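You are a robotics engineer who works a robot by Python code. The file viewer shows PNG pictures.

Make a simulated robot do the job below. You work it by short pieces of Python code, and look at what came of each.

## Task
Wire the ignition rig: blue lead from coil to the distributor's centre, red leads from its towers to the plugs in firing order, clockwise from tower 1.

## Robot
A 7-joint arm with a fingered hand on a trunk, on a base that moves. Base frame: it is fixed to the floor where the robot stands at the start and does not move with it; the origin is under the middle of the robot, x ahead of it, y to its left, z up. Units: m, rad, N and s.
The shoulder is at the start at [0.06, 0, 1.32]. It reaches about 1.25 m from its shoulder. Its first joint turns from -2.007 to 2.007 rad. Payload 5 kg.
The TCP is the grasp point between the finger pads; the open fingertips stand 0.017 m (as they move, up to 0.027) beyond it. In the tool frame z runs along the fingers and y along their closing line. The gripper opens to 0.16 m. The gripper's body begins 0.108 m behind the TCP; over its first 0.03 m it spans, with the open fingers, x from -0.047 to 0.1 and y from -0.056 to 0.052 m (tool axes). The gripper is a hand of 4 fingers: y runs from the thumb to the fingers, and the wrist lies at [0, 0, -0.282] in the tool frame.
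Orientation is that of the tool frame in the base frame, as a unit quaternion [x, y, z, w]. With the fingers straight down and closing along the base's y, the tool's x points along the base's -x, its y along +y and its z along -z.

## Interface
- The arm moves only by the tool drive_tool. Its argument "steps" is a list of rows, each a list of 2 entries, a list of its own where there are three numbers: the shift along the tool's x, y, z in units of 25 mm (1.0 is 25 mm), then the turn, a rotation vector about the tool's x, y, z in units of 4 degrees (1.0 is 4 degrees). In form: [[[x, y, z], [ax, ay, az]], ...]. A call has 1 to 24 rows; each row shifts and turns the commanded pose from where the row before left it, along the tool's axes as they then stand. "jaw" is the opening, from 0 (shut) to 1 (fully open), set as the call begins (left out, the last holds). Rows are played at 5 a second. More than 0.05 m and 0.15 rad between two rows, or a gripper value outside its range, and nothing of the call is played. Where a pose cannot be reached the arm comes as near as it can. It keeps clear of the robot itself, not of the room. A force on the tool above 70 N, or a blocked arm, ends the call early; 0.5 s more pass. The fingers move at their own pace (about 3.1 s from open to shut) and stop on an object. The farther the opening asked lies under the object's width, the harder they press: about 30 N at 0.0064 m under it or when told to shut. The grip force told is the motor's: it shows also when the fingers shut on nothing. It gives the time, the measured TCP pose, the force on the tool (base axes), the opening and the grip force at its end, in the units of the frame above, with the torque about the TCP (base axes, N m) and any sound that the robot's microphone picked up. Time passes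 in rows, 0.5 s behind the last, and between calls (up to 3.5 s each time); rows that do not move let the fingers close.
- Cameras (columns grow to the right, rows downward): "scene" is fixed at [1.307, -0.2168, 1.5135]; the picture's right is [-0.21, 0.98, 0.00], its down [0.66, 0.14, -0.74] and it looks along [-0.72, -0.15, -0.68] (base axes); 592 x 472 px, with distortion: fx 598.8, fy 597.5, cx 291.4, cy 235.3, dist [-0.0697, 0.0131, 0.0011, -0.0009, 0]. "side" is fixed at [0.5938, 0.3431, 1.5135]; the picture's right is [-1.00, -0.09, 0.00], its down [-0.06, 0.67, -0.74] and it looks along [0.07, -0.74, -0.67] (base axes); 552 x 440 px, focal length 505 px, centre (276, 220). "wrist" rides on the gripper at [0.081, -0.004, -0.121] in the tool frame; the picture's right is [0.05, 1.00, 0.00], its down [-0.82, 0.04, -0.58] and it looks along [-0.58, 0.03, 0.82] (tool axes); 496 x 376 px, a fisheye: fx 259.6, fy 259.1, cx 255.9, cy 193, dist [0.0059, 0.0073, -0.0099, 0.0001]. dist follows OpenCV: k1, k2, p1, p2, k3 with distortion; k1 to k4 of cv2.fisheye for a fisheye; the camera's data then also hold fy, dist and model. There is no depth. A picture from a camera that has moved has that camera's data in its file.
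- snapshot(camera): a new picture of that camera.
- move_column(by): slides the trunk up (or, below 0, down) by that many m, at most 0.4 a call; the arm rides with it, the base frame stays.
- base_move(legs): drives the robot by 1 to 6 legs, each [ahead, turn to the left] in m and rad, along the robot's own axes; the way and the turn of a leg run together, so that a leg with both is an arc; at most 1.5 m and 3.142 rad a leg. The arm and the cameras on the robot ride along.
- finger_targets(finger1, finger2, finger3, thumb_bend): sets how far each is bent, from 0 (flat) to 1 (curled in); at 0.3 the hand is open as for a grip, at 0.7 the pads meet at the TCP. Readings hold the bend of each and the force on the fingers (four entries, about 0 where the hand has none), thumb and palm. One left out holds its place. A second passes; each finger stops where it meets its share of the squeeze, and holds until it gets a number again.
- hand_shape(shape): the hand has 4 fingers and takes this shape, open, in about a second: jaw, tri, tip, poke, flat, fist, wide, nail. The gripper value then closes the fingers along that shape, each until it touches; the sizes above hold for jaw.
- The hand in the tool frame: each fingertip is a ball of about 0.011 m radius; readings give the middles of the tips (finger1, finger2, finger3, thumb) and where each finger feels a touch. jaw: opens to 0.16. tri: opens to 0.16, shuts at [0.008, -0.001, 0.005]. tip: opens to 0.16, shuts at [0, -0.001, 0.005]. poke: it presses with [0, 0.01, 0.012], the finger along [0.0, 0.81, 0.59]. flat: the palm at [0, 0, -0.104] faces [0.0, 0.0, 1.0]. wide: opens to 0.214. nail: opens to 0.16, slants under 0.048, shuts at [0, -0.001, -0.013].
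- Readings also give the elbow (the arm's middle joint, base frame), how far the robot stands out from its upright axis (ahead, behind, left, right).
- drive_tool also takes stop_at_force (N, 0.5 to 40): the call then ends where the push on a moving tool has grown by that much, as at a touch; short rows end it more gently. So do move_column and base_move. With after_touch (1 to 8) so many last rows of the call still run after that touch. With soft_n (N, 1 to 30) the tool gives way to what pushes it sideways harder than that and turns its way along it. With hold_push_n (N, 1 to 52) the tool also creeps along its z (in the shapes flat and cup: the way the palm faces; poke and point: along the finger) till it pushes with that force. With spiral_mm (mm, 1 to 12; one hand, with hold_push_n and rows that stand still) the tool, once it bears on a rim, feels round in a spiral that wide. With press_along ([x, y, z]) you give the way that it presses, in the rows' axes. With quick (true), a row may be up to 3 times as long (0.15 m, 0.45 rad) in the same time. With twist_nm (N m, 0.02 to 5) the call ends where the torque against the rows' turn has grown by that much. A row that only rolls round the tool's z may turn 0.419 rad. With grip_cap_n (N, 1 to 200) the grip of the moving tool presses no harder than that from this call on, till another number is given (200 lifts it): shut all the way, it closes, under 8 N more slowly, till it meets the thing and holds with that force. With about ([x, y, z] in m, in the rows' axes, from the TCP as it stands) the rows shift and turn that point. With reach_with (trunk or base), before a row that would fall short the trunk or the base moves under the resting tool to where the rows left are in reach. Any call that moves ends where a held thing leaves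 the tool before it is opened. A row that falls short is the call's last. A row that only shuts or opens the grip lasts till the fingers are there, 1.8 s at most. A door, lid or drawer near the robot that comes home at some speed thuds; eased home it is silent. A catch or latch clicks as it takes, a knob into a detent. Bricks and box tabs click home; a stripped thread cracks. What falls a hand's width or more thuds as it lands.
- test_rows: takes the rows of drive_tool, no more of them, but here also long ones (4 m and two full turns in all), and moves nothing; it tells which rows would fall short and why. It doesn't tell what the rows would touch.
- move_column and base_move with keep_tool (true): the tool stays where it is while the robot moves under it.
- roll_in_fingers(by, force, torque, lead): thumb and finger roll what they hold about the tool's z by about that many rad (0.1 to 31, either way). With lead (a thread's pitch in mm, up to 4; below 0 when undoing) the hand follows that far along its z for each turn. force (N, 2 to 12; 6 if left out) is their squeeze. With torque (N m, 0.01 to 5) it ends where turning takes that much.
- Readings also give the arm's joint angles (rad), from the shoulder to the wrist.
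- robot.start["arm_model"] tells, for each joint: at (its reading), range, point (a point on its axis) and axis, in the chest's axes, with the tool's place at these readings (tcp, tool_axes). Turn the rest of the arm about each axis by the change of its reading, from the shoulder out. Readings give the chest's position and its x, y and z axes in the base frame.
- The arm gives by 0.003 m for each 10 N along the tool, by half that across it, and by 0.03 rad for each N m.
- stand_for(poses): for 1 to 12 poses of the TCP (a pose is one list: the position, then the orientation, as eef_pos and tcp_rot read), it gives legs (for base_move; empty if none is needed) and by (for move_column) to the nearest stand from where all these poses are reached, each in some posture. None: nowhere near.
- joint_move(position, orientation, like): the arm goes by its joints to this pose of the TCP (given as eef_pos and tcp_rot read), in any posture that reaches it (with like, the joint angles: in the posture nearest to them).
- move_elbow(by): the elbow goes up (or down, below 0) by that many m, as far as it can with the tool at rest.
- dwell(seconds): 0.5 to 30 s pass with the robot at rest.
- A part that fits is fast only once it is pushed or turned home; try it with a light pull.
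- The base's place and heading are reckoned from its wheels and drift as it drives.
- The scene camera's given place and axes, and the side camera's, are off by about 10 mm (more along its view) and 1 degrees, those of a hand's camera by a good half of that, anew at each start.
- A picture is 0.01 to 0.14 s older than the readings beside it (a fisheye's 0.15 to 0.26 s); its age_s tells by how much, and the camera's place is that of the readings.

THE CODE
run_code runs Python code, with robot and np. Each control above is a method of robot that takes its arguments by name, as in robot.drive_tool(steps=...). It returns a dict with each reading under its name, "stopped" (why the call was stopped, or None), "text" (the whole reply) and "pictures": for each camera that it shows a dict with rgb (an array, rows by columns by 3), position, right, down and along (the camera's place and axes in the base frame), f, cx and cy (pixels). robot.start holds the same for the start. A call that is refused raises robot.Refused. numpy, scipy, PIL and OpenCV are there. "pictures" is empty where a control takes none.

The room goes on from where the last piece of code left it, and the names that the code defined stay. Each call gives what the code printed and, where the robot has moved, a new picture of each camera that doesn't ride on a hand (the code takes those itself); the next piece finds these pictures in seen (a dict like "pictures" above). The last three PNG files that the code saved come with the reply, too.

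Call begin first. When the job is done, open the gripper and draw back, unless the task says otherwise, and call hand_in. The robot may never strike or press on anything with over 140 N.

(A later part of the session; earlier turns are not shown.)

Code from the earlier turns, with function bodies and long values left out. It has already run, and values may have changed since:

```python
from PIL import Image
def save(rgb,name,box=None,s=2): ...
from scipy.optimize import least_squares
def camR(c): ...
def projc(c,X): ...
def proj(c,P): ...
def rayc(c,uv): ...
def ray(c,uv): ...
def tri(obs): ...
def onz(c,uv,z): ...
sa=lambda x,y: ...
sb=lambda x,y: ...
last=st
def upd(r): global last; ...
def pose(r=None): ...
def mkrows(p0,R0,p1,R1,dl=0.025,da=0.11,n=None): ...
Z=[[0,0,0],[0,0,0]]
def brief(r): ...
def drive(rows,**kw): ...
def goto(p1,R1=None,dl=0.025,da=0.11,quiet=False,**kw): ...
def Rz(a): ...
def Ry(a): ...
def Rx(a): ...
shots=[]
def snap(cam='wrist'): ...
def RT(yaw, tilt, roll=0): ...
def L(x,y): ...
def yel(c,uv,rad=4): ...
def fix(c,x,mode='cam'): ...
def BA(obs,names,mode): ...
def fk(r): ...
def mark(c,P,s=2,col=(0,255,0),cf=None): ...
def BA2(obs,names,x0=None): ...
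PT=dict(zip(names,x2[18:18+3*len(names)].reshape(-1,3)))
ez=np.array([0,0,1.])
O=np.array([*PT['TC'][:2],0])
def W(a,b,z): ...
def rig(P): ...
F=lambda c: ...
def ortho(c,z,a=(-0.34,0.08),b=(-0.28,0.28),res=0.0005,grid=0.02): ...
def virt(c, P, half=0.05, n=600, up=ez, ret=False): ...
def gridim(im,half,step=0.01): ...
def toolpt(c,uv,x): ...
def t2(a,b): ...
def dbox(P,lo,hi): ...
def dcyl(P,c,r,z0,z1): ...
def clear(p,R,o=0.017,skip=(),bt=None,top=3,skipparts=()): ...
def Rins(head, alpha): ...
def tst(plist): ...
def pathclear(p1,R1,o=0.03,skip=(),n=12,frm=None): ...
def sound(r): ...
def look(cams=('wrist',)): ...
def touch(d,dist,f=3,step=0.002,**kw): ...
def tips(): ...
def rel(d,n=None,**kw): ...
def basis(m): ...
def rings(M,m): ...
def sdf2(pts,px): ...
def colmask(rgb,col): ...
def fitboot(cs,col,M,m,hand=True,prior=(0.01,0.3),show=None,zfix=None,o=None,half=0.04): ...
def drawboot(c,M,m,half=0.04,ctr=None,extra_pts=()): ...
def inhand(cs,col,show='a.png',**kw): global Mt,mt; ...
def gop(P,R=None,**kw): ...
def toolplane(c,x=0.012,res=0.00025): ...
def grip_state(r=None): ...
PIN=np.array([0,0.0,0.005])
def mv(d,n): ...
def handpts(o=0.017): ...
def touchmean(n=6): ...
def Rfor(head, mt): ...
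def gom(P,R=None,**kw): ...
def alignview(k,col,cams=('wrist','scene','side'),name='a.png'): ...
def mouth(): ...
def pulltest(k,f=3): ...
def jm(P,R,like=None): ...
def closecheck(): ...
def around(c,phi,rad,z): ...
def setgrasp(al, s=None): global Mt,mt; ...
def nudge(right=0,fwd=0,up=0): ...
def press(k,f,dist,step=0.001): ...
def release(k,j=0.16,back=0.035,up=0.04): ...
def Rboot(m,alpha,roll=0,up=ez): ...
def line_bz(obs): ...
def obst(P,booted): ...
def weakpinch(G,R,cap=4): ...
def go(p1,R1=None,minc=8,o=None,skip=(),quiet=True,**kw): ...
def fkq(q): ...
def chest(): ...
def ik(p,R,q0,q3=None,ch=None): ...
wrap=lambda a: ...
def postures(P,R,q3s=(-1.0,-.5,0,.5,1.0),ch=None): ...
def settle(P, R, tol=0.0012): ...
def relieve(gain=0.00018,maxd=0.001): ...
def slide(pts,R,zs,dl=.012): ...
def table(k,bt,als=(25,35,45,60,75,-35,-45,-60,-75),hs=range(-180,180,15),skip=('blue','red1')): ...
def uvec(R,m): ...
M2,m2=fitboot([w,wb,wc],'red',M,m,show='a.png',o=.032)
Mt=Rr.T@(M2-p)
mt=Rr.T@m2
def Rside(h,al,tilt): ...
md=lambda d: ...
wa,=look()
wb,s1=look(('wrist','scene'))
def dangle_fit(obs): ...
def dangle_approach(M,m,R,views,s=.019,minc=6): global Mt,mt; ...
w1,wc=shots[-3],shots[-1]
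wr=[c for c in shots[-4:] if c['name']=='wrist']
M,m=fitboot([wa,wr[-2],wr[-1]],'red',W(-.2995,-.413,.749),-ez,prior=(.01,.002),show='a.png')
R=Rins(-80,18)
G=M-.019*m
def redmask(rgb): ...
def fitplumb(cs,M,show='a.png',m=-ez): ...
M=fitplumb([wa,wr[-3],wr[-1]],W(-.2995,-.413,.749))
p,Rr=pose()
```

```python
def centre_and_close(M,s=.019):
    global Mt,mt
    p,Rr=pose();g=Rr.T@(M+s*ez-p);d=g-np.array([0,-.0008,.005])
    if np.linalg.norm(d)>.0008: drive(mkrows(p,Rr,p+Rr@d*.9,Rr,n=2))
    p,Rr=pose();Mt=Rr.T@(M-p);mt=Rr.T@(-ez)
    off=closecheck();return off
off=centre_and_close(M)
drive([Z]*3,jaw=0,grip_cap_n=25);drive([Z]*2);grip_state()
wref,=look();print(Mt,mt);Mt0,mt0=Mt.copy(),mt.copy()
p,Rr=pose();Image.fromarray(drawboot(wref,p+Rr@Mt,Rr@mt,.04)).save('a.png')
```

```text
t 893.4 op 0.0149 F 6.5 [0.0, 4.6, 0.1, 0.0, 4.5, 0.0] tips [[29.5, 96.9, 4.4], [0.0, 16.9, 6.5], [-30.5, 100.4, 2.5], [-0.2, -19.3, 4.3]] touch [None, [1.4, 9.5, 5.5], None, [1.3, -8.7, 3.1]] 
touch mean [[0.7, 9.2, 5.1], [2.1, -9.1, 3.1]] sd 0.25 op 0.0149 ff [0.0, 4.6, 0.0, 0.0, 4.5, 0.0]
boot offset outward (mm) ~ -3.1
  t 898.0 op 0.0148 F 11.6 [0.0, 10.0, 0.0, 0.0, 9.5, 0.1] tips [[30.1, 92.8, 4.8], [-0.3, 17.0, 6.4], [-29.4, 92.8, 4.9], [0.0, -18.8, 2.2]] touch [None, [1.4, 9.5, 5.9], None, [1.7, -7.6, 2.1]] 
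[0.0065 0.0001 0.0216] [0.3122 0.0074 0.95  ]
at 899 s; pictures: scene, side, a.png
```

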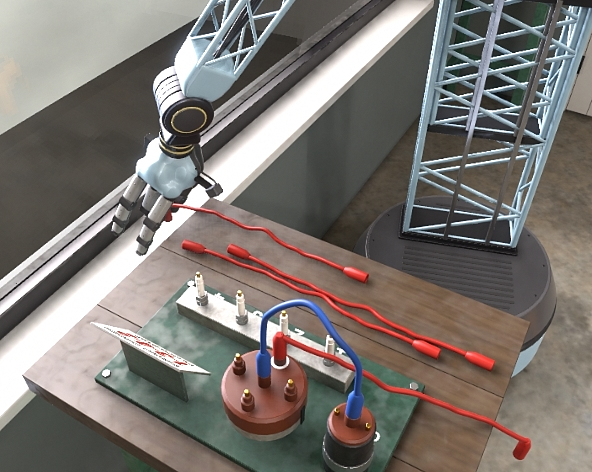

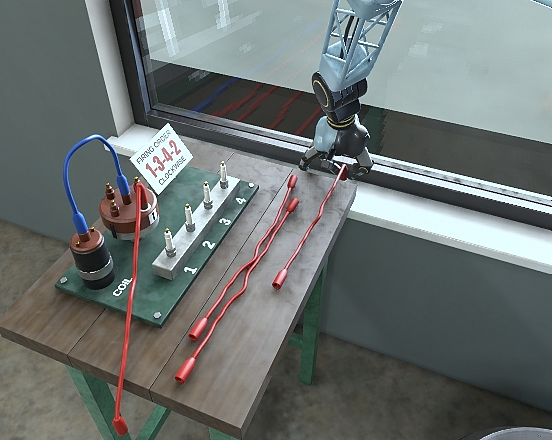

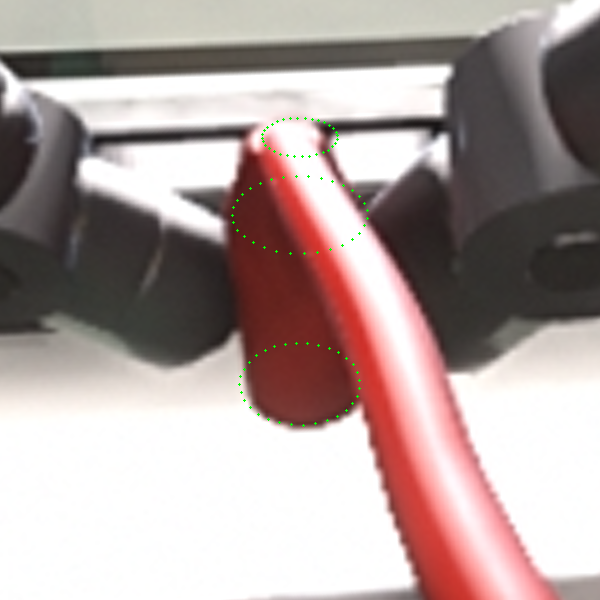

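```python
drive([Z]*3,jaw=0.2);drive([Z]*3)
p,Rr=pose();hd=Rr[:,2]*[1,1,0];hd/=np.linalg.norm(hd)
R=Rins(-88,18);P=p+Rr@PIN-.0025*hd
gop(P,R,dl=.003,minc=5)
upd(robot.dwell(seconds=1.0));wc,=look()
M=fitplumb([wa,wc],M,show='b.png');print(rig(M))
p,Rr=pose();print('boot grip pt in tool',(Rr.T@(M+.019*ez-p)*1000).round(1));Mt=Rr.T@(M-p);mt=Rr.T@(-ez)
off=closecheck()
wref,=look();p,Rr=pose();Image.fromarray(drawboot(wref,p+Rr@Mt,Rr@mt,.04)).save('a.png')
```

```text
at [-0.2981 -0.4099  0.768 ] err 2.0mm 0.1deg clr (12.7, 'i1', 'table') F [-0.8, 0.8, -1.3] q [0.572, 1.292, -0.408, 1.466, 0.349, 0.3, -0.717] elb [-0.45 -0.1   1.42]  
[-0.299  -0.413   0.7497]
boot grip pt in tool [-3.1 -1.   5. ]
  t 906.4 op 0.0135 F 5.5 [0.0, 4.9, 0.0, 0.0, 5.1, 0.1] tips [[30.4, 99.2, 3.1], [0.3, 18.4, 5.7], [-29.9, 97.9, 2.5], [-0.5, -17.8, 4.2]] touch [None, [-0.7, 8.8, 6.0], None, [0.8, -6.5, 3.5]] 
touch mean [[-0.2, 8.8, 5.8], [-0.1, -6.8, 4.2]] sd 0.24 op 0.0135 ff [0.0, 5.0, 0.1, 0.0, 5.1, 0.0]
boot offset outward (mm) ~ 0.4
at 910 s; pictures: scene, side, b.png, a.png
```

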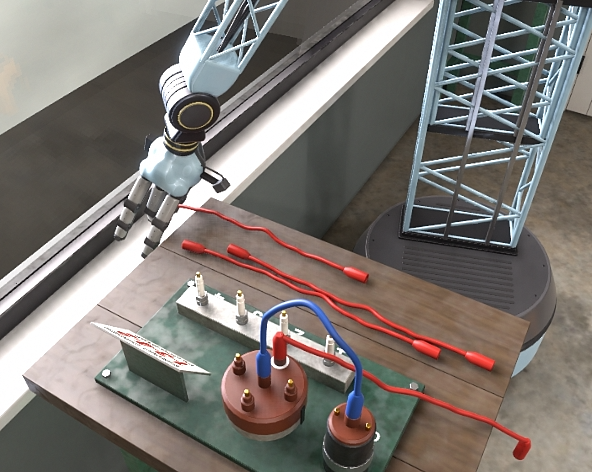

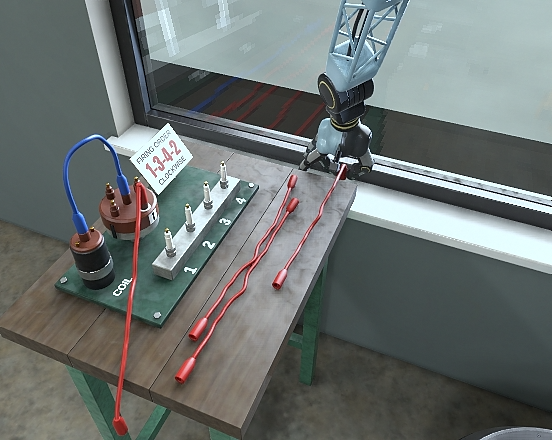

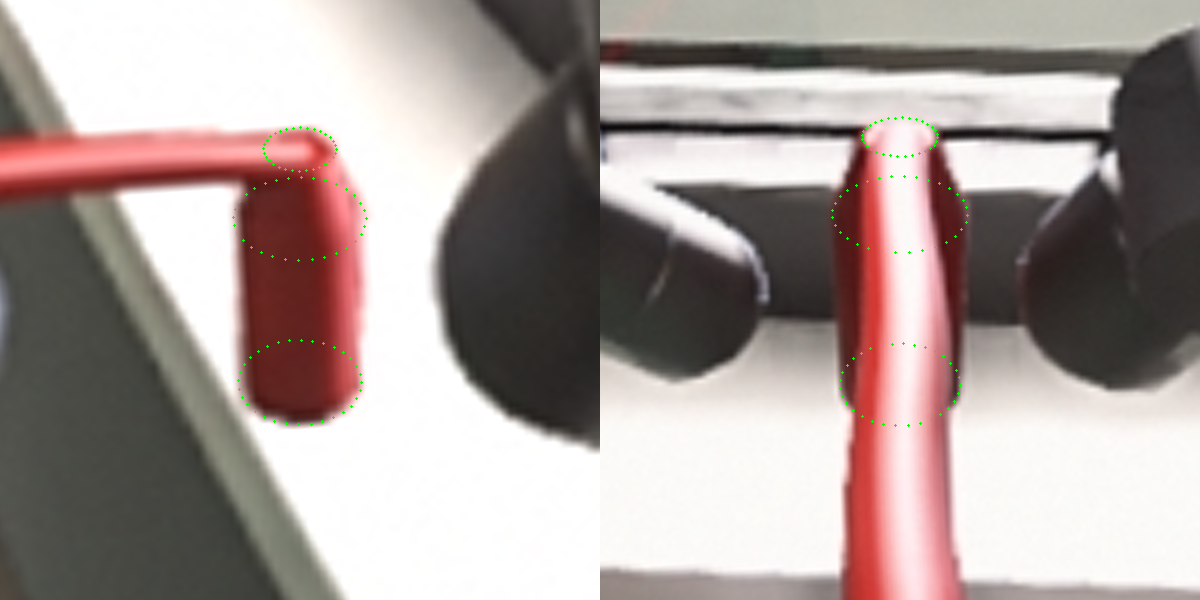

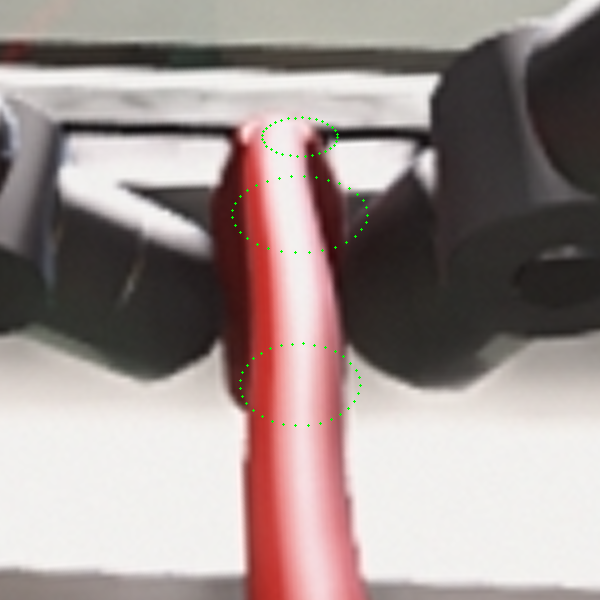

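```python
drive([Z]*3,jaw=0,grip_cap_n=25);drive([Z]*2);grip_state()
Mt[1]=.0008;setgrasp(18,.019)
gop(W(-.30,-.40,.85),dl=.015)
gop(W(-.31,-.385,1.09),Rins(-88,18),dl=.02)
cA=(-.305,-.175)
for ph in (-65,-40,-15):
    gop(around(cA,ph,.21,1.09),Rins(ph,18),dl=.02)
gop(W(-.105,-.174,1.08),Rins(10,18),dl=.02)
grip_state()
w,s1,s2=look(('wrist','scene','side'));inhand([w],'red',prior=(0.001,0.05));save(w['rgb'],'b.png')
```

```text
t 911.4 op 0.0124 F 25.3 [0.0, 21.7, 0.1, 0.0, 21.8, 0.1] tips [[29.6, 94.5, 4.1], [0.3, 15.9, 5.8], [-30.7, 95.7, 4.0], [0.1, -15.5, 3.1]] touch [None, [-0.4, 9.1, 5.1], None, [-0.2, -7.4, 4.4]] 
Mt [ 5.8713  0.8    22.77  ] mt [0.309  0.0017 0.9511]
at [-0.3008 -0.4002  0.8496] err 0.9mm 0.1deg clr (11.4, 'i1', 'table') F [0.0, 0.4, -0.2] q [0.529, 1.148, -0.447, 1.574, 0.356, 0.344, -0.745] elb [-0.47 -0.08  1.49]  
at [-0.3111 -0.3845  1.0902] err 1.2mm 0.1deg clr (38.8, 'i1', 'table') F [-0.2, -0.8, -0.3] q [0.405, 0.78, -0.597, 1.707, 0.25, 0.59, -0.738] elb [-0.55 -0.01  1.65]  
at [-0.2159 -0.3659  1.0891] err 1.1mm 0.6deg clr (129.8, 'i3', 'wall') F [0.7, -0.5, 0.4] q [0.483, 0.812, -0.435, 1.559, 0.202, 0.571, -1.03] elb [-0.54 -0.04  1.63]  
at [-0.1442 -0.3093  1.0915] err 1.7mm 0.3deg clr (159.1, 't', 'wall') F [0.9, -0.5, -0.3] q [0.571, 0.82, -0.223, 1.466, 0.133, 0.574, -1.361] elb [-0.54 -0.06  1.63]  
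at [-0.1017 -0.2288  1.0902] err 0.7mm 0.1deg clr (133.7, 'i3', 'blue') F [0.4, 0.3, -0.4] q [0.623, 0.819, -0.035, 1.45, 0.086, 0.56, -1.703] elb [-0.55 -0.08  1.63]  
at [-0.1061 -0.1745  1.0807] err 1.4mm 0.2deg clr (112.8, 'i3', 'blue') F [-0.4, -0.3, 0.4] q [0.75, 0.822, 0.188, 1.485, 0.021, 0.564, -2.084] elb [-0.56 -0.11  1.63]  
  t 922.9 op 0.0124 F 25.9 [0.0, 22.2, 0.1, 0.1, 22.3, 0.0] tips [[29.6, 94.5, 4.1], [0.3, 15.9, 5.8], [-30.7, 95.7, 4.0], [0.1, -15.5, 3.1]] touch [None, [-0.5, 8.7, 4.6], None, [0.1, -7.3, 4.1]] 
mouth tool [-0.8638 -0.1972 23.9059] alpha 17.4 skew -3.6 grip at 17.8 off [-6.1701  0.9079  1.9954] | world mouth [-0.0993 -0.1737  1.0627] dir [ 0.022  -0.057  -0.9981]
at 923 s; pictures: scene, side, a.png, b.png
```

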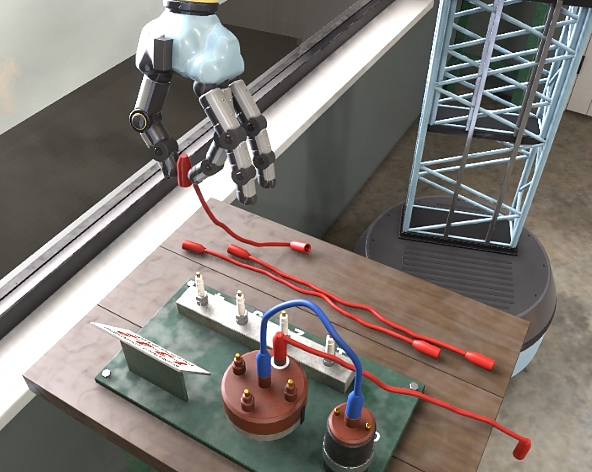

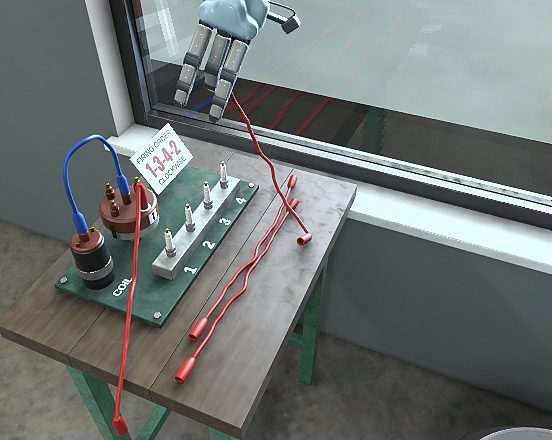

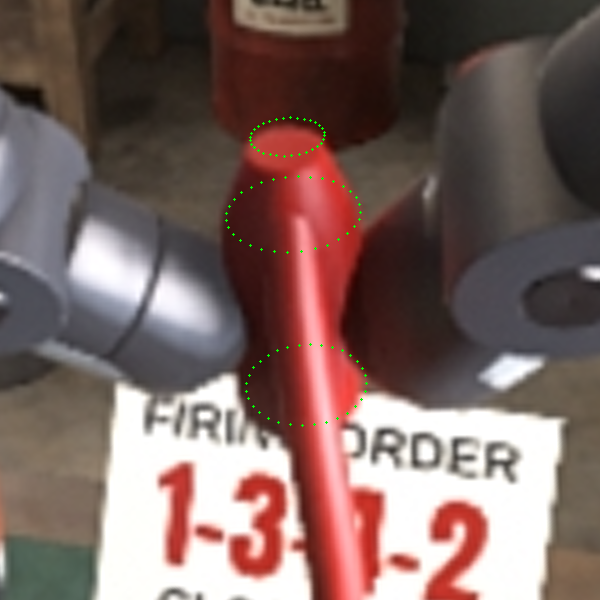

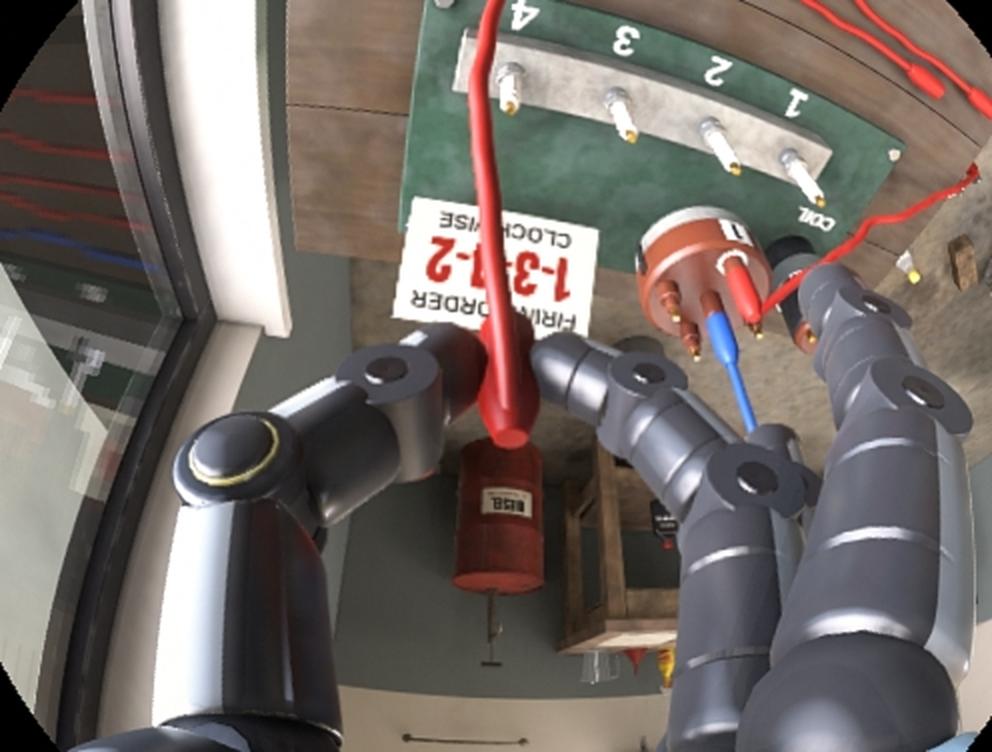

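```python
def grasp_from(al,s,sk,y):
    m_=np.array([np.sin(np.radians(al)),np.sin(np.radians(sk)),np.cos(np.radians(al))]);m_/=np.linalg.norm(m_)
    return np.array([0,y,.0047])+s*m_,m_
def showgrasp(cs,cands,name='a.png',half=.035):
    ims=[]
    for c in cs:
        p,Rr=c['tp'],c['tR']
        M0,m0=grasp_from(*cands[0]);ctr=p+Rr@(M0-.02*m0)
        ims.append(np.hstack([drawboot(c,p+Rr@grasp_from(*g)[0],Rr@grasp_from(*g)[1],half,ctr) for g in cands]))
    Image.fromarray(np.vstack(ims)).save(name)
showgrasp([w,s1],[(10,.016,-4,.0008),(16,.015,-4,.0008),(22,.0145,-4,.0008)])
```

```text
at 923 s; pictures: a.png
```

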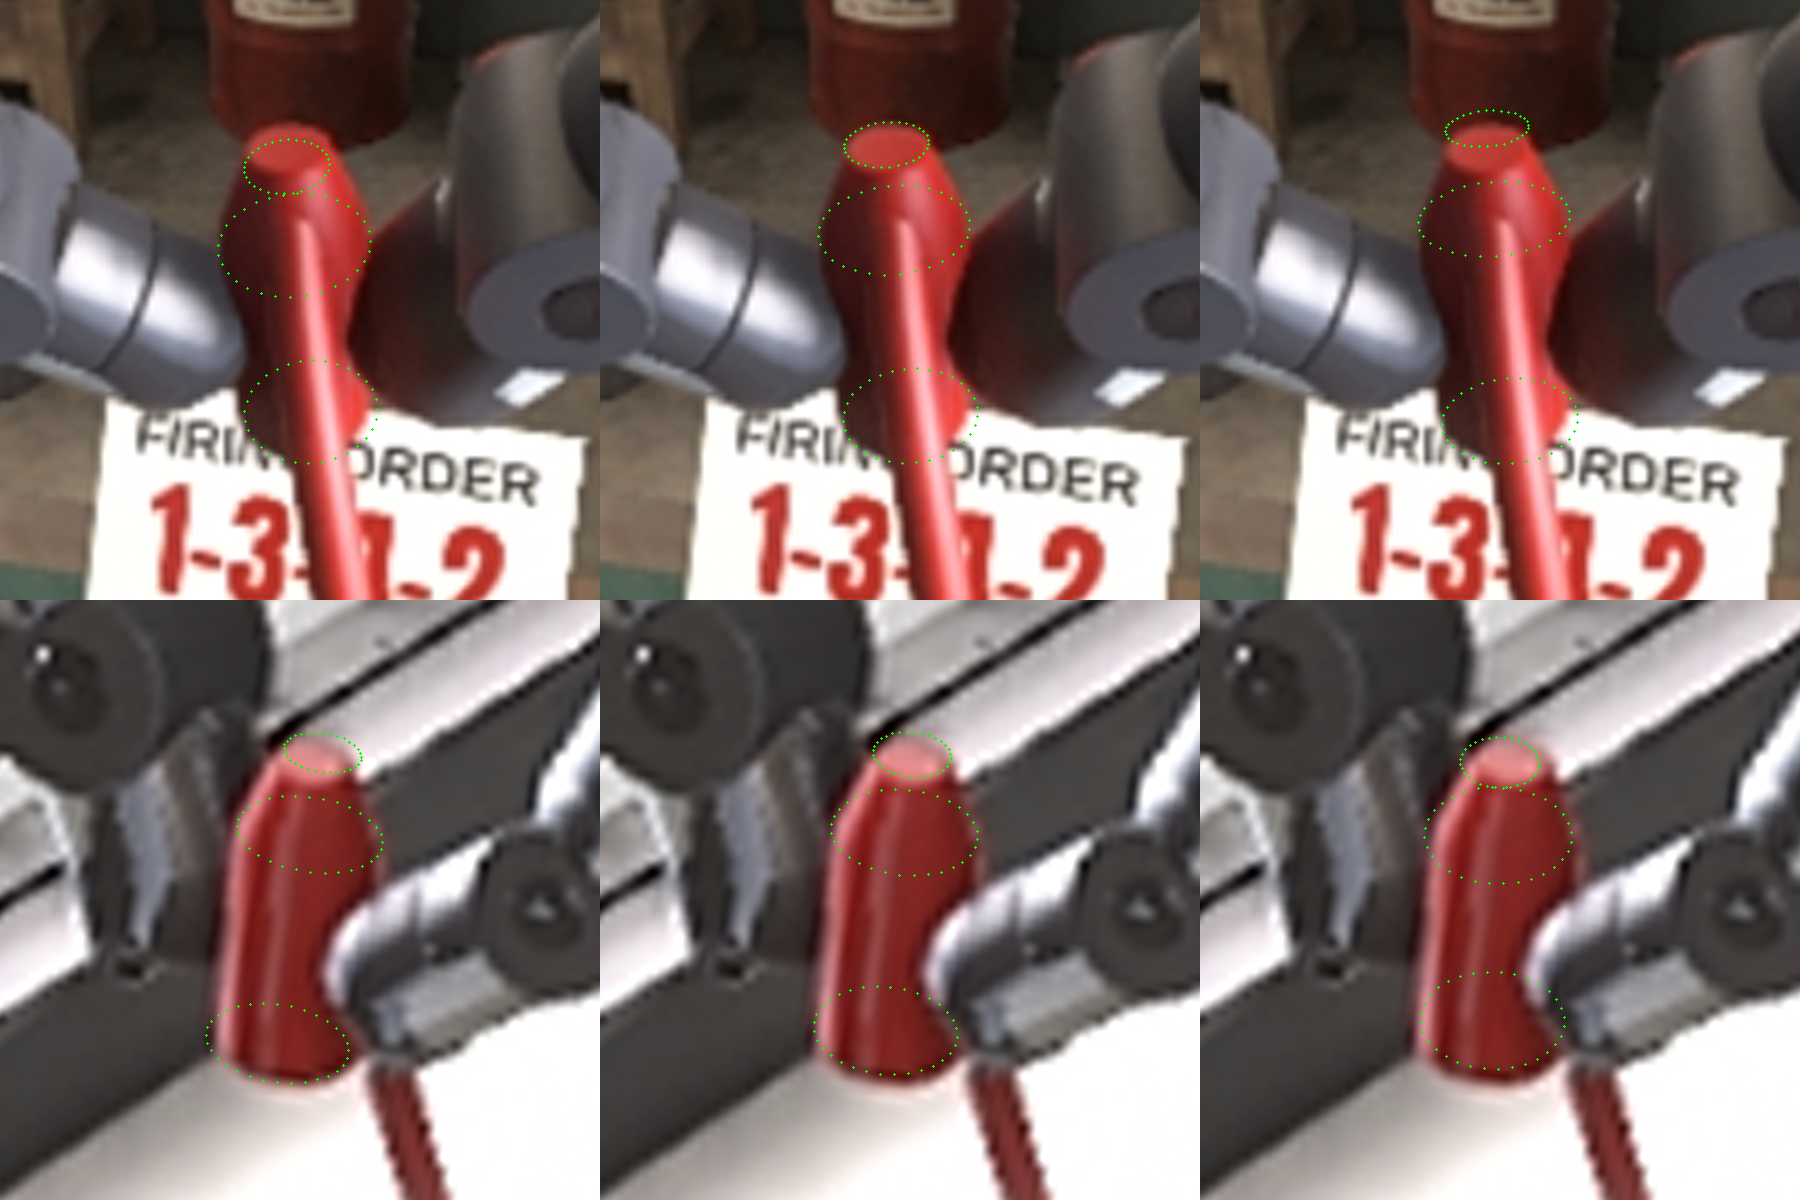

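```python
Mt,mt=grasp_from(16,.015,-2.8,.0009)
k='P4';Ri=Rfor(12,mt)
gom(PT[k]+.09*ez,Ri,dl=.012)
gom(PT[k]+.03*ez,Ri,dl=.01)
gom(PT[k]+.008*ez,Ri,skip=(k,),dl=.006,stop_at_force=5)
cs=alignview(k,'red')
```

```text
at [-0.106  -0.1758  1.0028] err 1.4mm 0.4deg clr (87.9, 'nail', 'P4') F [0.2, 0.1, 0.7] q [0.764, 0.949, 0.199, 1.426, 0.045, 0.565, -2.157] elb [-0.53 -0.13  1.57]  
   mouth [-0.1063 -0.175   0.9881]
at [-0.1049 -0.1748  0.943 ] err 0.6mm 0.3deg clr (31.6, 'nail', 'P4') F [0.1, -1.2, -0.4] q [0.766, 1.037, 0.206, 1.401, 0.03, 0.504, -2.168] elb [-0.51 -0.15  1.53]  
   mouth [-0.1052 -0.174   0.9283]
at [-0.104  -0.1742  0.9221] err 1.5mm 0.3deg clr (31.3, 'i3', 'P3') F [0.0, 0.1, -0.4] q [0.768, 1.068, 0.208, 1.389, 0.024, 0.485, -2.169] elb [-0.51 -0.15  1.52]  
   mouth [-0.1043 -0.1734  0.9074]
at 929 s; pictures: scene, side, a.png
```

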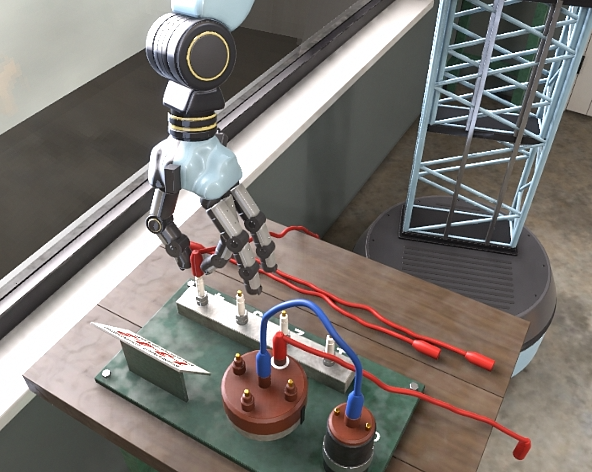

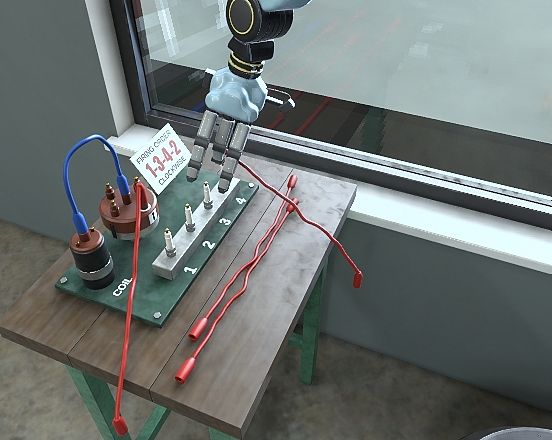

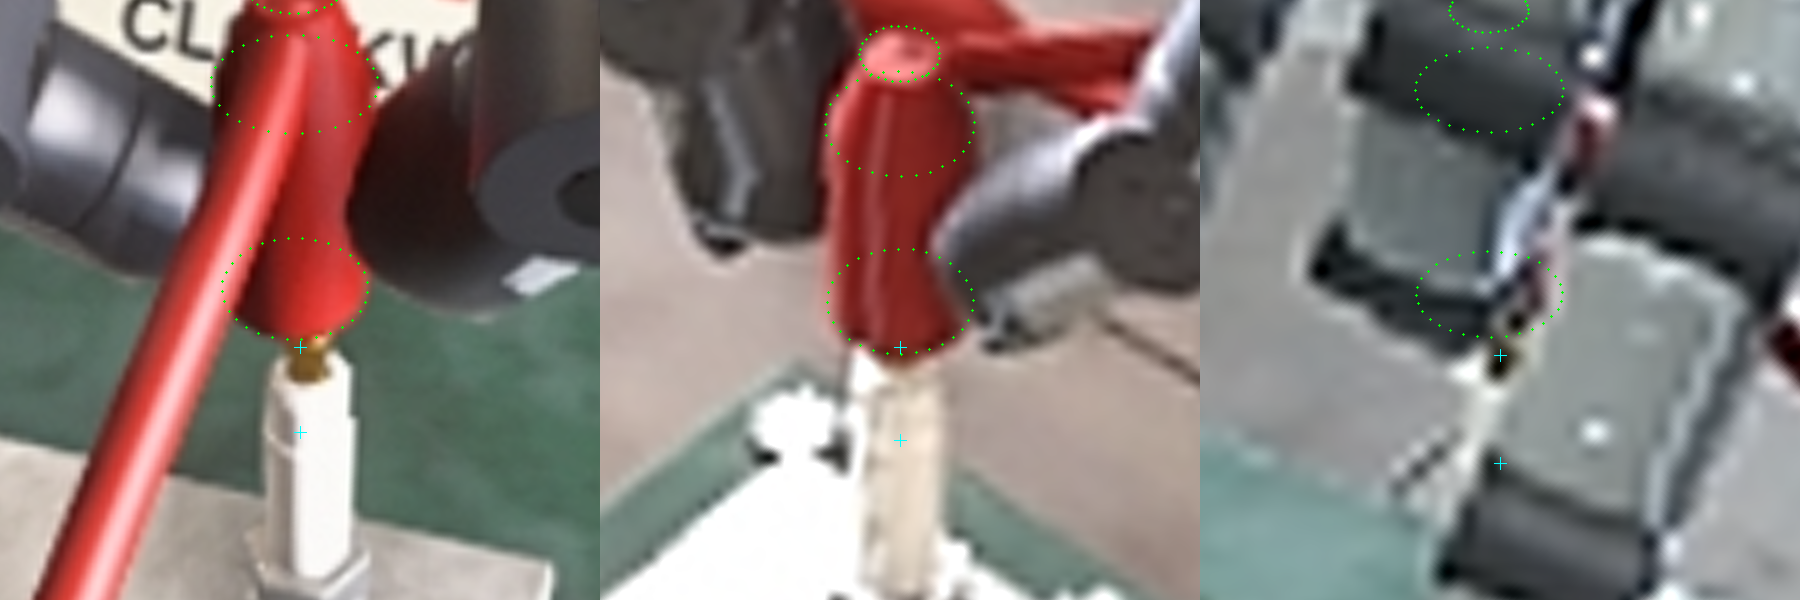

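```python
nudge(right=1.0,fwd=-0.7,up=-2)
r=press(k,4,.022)
cs=alignview(k,'red')
```

```text
press 4 mouth-PT [-0.4 -1.9 -5.5] F [-1.4, -0.5, -0.6] T [0.01, -0.02, 0.02] ff [0.1, 23.6, 0.0, 0.1, 23.3, 0.0] HEARD None | stopped in row 15: the force on the tool
at 934 s; pictures: scene, side, a.png
```

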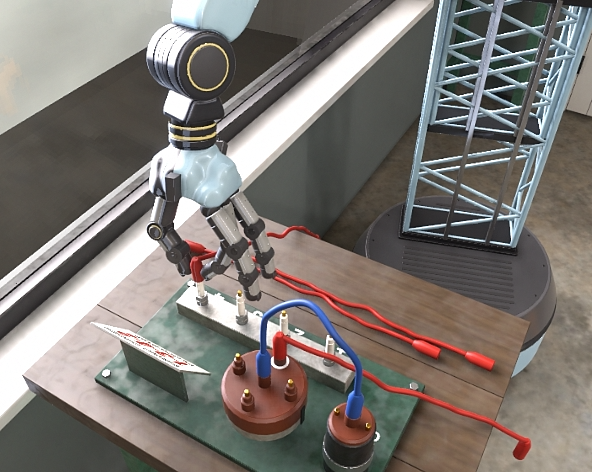

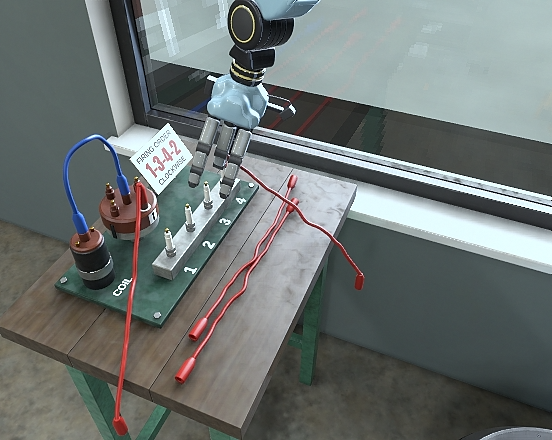

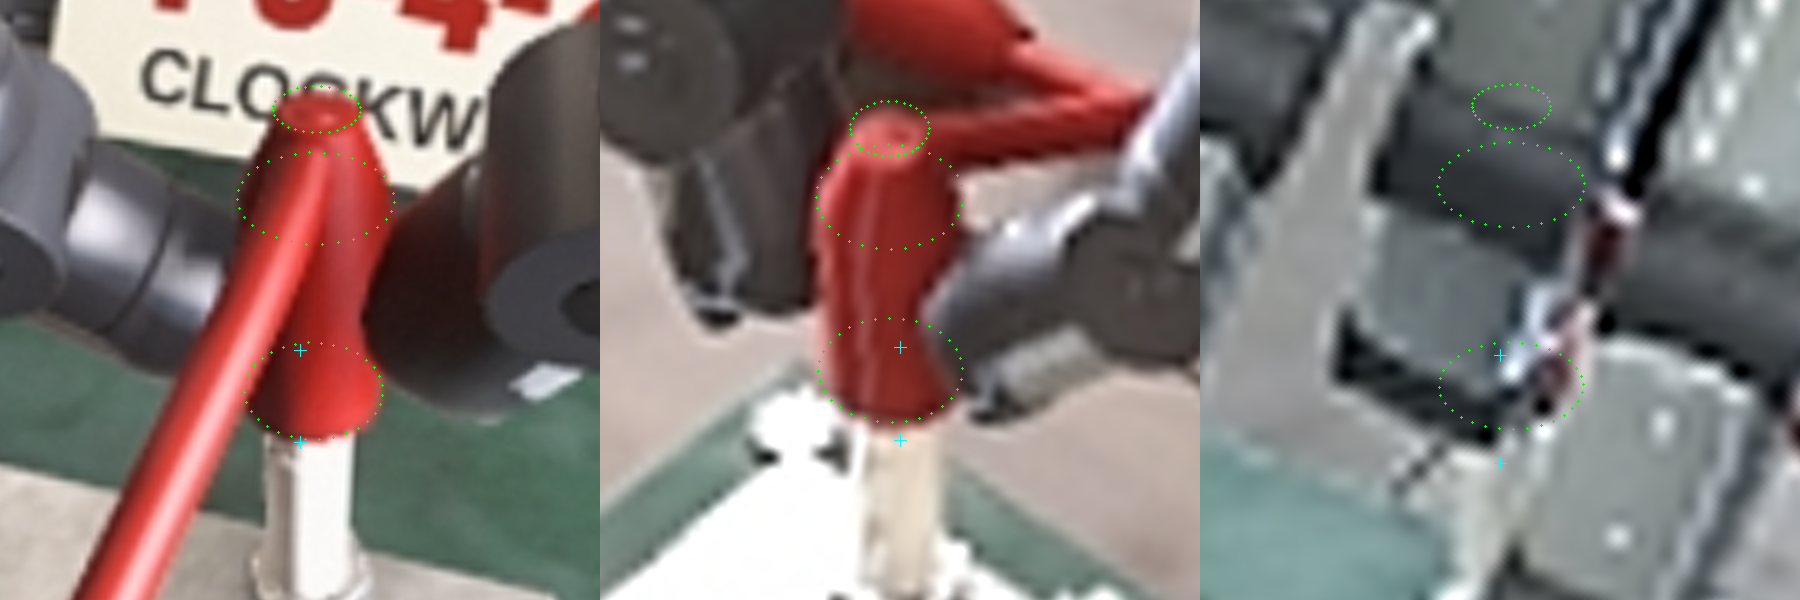

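```python
nudge(right=-0.9)
r=press(k,12,.014,.0007)
if not r.get('heard'):
    relieve()
cs=alignview(k,'red')
```

```text
press 12 mouth-PT [ 0.2 -1.1 -9.8] F [-3.0, -0.8, 0.4] T [-0.02, 0.02, 0.03] ff [0.1, 24.1, 0.1, 0.0, 25.2, 0.1] HEARD None | stopped in row 15: the force on the tool
  side force [-2.9 -1.5  0.4] shift [-0.52 -0.27  0.  ]
at 939 s; pictures: scene, side, a.png
```

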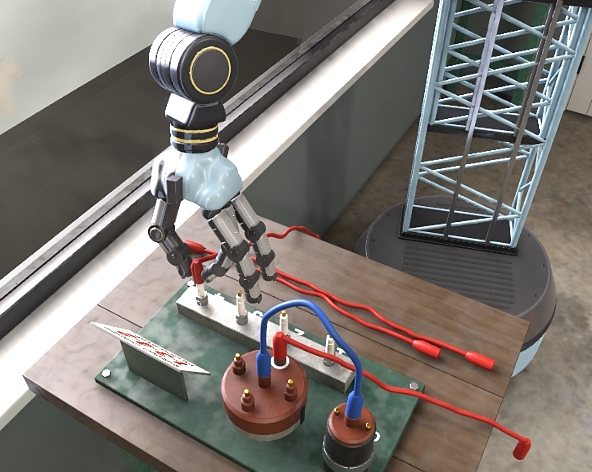

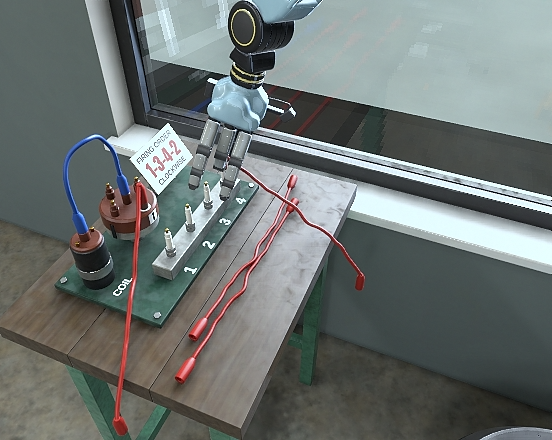

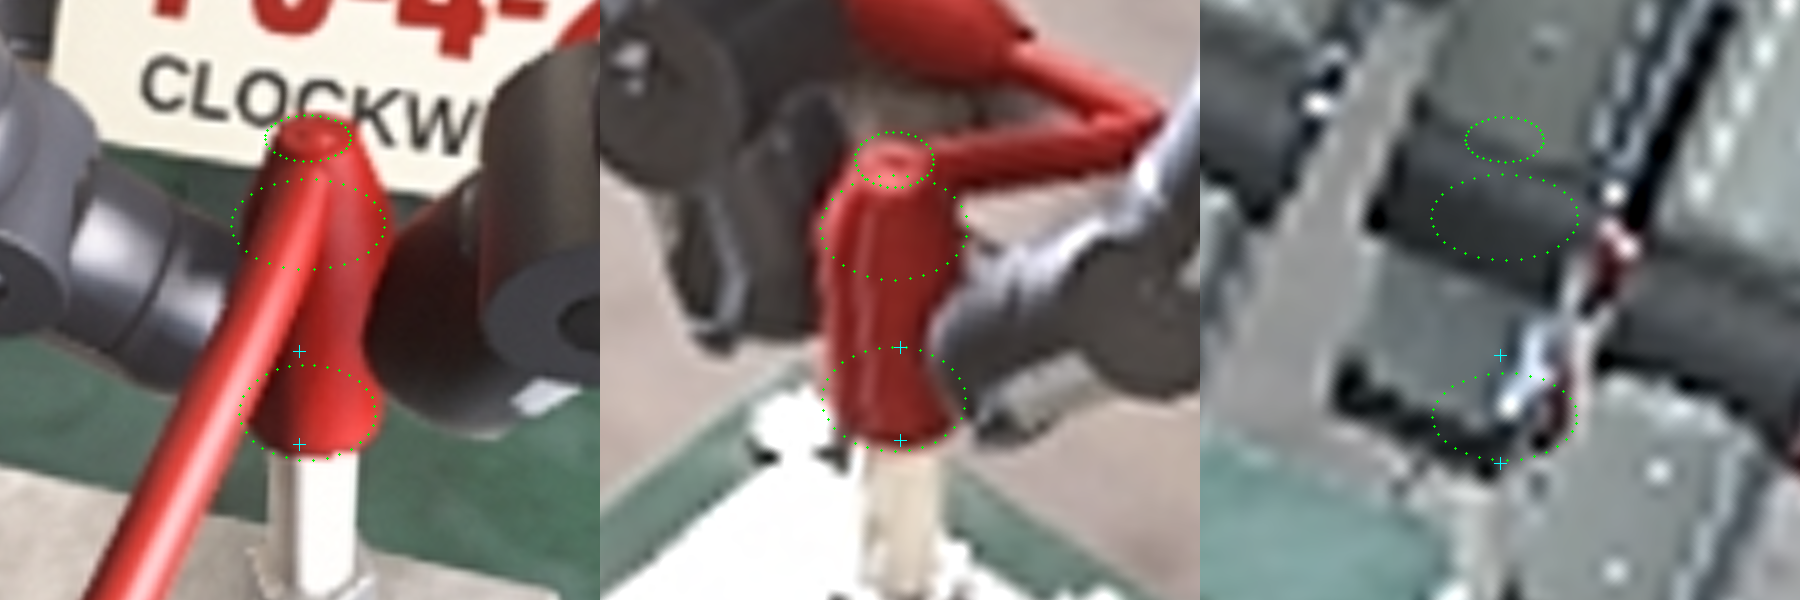

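```python
r=press(k,16,.014,.0006)
cs=alignview(k,'red')
```

```text
press 16 mouth-PT [ -1.9  -1.7 -14.5] F [-1.7, -0.5, 3.2] T [-0.03, -0.02, 0.0] ff [0.0, 25.2, 0.0, 0.0, 25.9, 0.0] HEARD snap | stopped in row 23: the force on the tool
at 945 s; pictures: scene, side, a.png
```

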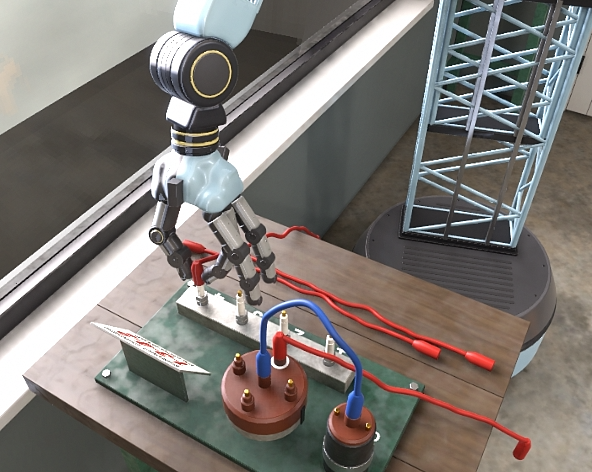

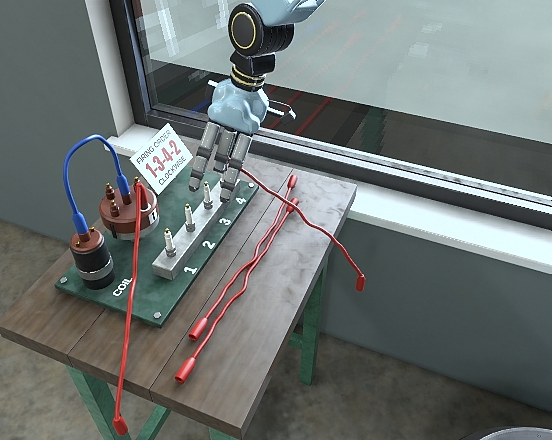

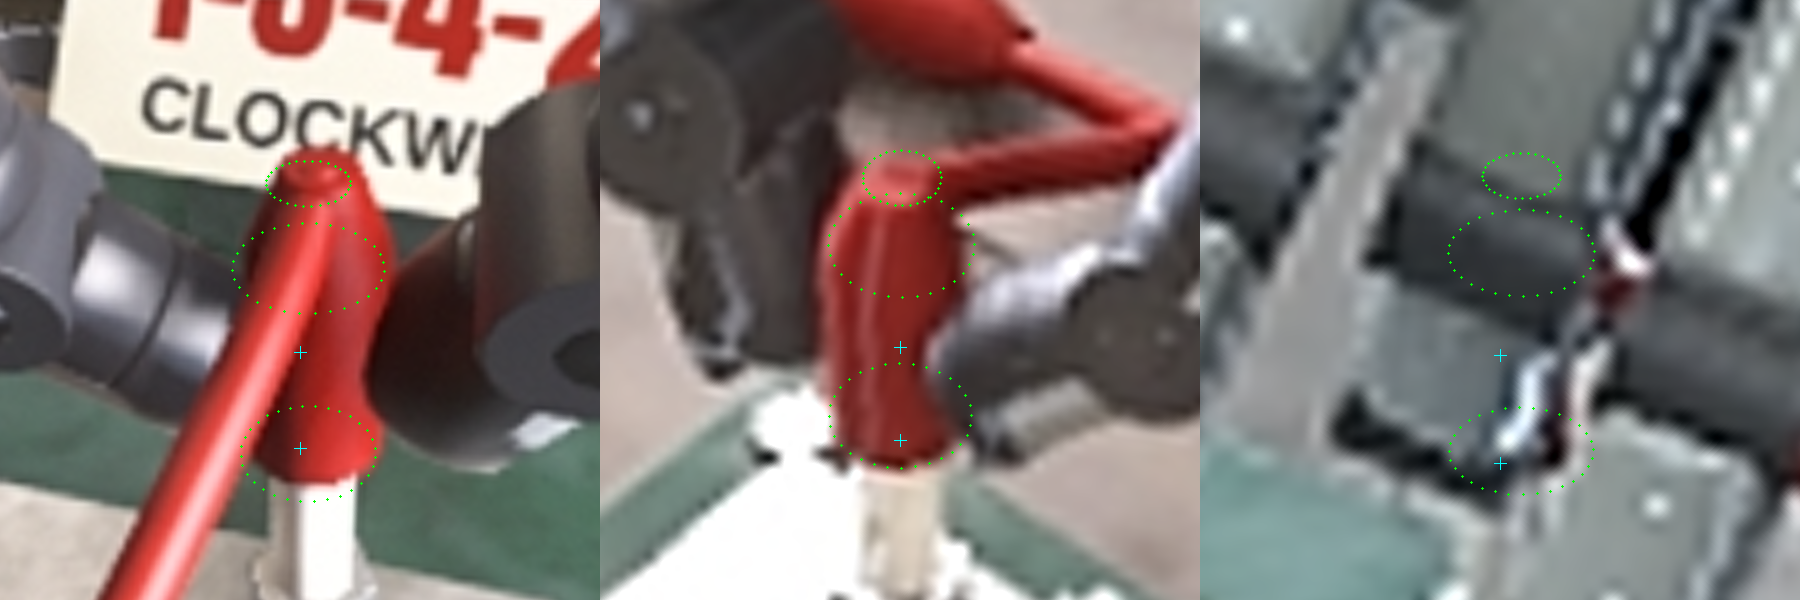

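```python
import io,contextlib
def quietly(f,*a,**k_):
    b=io.StringIO()
    with contextlib.redirect_stdout(b): r=f(*a,**k_)
    return r,b.getvalue()
def pull(k,f=5):
    _,t=quietly(pulltest,k,f);print([l for l in t.split('\n') if l.startswith(('pull','reseat'))])
pull(k)
release(k,back=0.005,up=0.06)
gop(W(-.20,-.12,1.0),Rins(10,5))
w1,=look()
gop(W(-.22,.12,.97),Rins(10,5))
w2,s1,s2=look(('wrist','scene','side'))
Image.fromarray(ortho(w1,.806,a=(-.42,-.08),b=(-.36,.08),res=.0005)).save('a.png')
Image.fromarray(ortho(w2,.806,a=(-.38,-.08),b=(-.12,.36),res=.0005)).save('b.png')
```

```text
['pull: rose 0.9 stopped None', 'reseat mouth-PT [ -2.1882  -1.5283 -13.9388] None']
  t 952.5 op 0.0255 F 0.0 [0.0, 0.0, 0.1, 0.1, 0.0, 0.1] tips [[30.8, 123.9, -15.3], [0.4, 24.0, 7.5], [-30.2, 123.9, -14.9], [0.1, -26.1, 3.4]] touch [] 
at [-0.111  -0.1781  0.9596] err 0.9mm 0.0deg clr (15.1, 'i3', 'P3') F [-0.5, -0.1, 0.3] q [0.789, 1.007, 0.227, 1.429, 0.002, 0.504, -2.152] elb [-0.52 -0.15  1.55]  
at [-0.1992 -0.121   1.0002] err 1.3mm 0.5deg clr (16.1, 'ftip', 'P4') F [-0.1, -0.2, 0.4] q [0.62, 0.834, 0.091, 1.642, -0.047, 0.583, -1.948] elb [-0.54 -0.07  1.62]  
at [-0.2215  0.1211  0.971 ] err 2.1mm 0.3deg clr (94.2, 'nail', 'P4') F [0.1, -0.9, 0.0] q [0.23, 0.829, 0.03, 1.749, -0.031, 0.482, -1.618] elb [-0.52  0.08  1.62]
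at 960 s; pictures: scene, side, a.png, b.png
```

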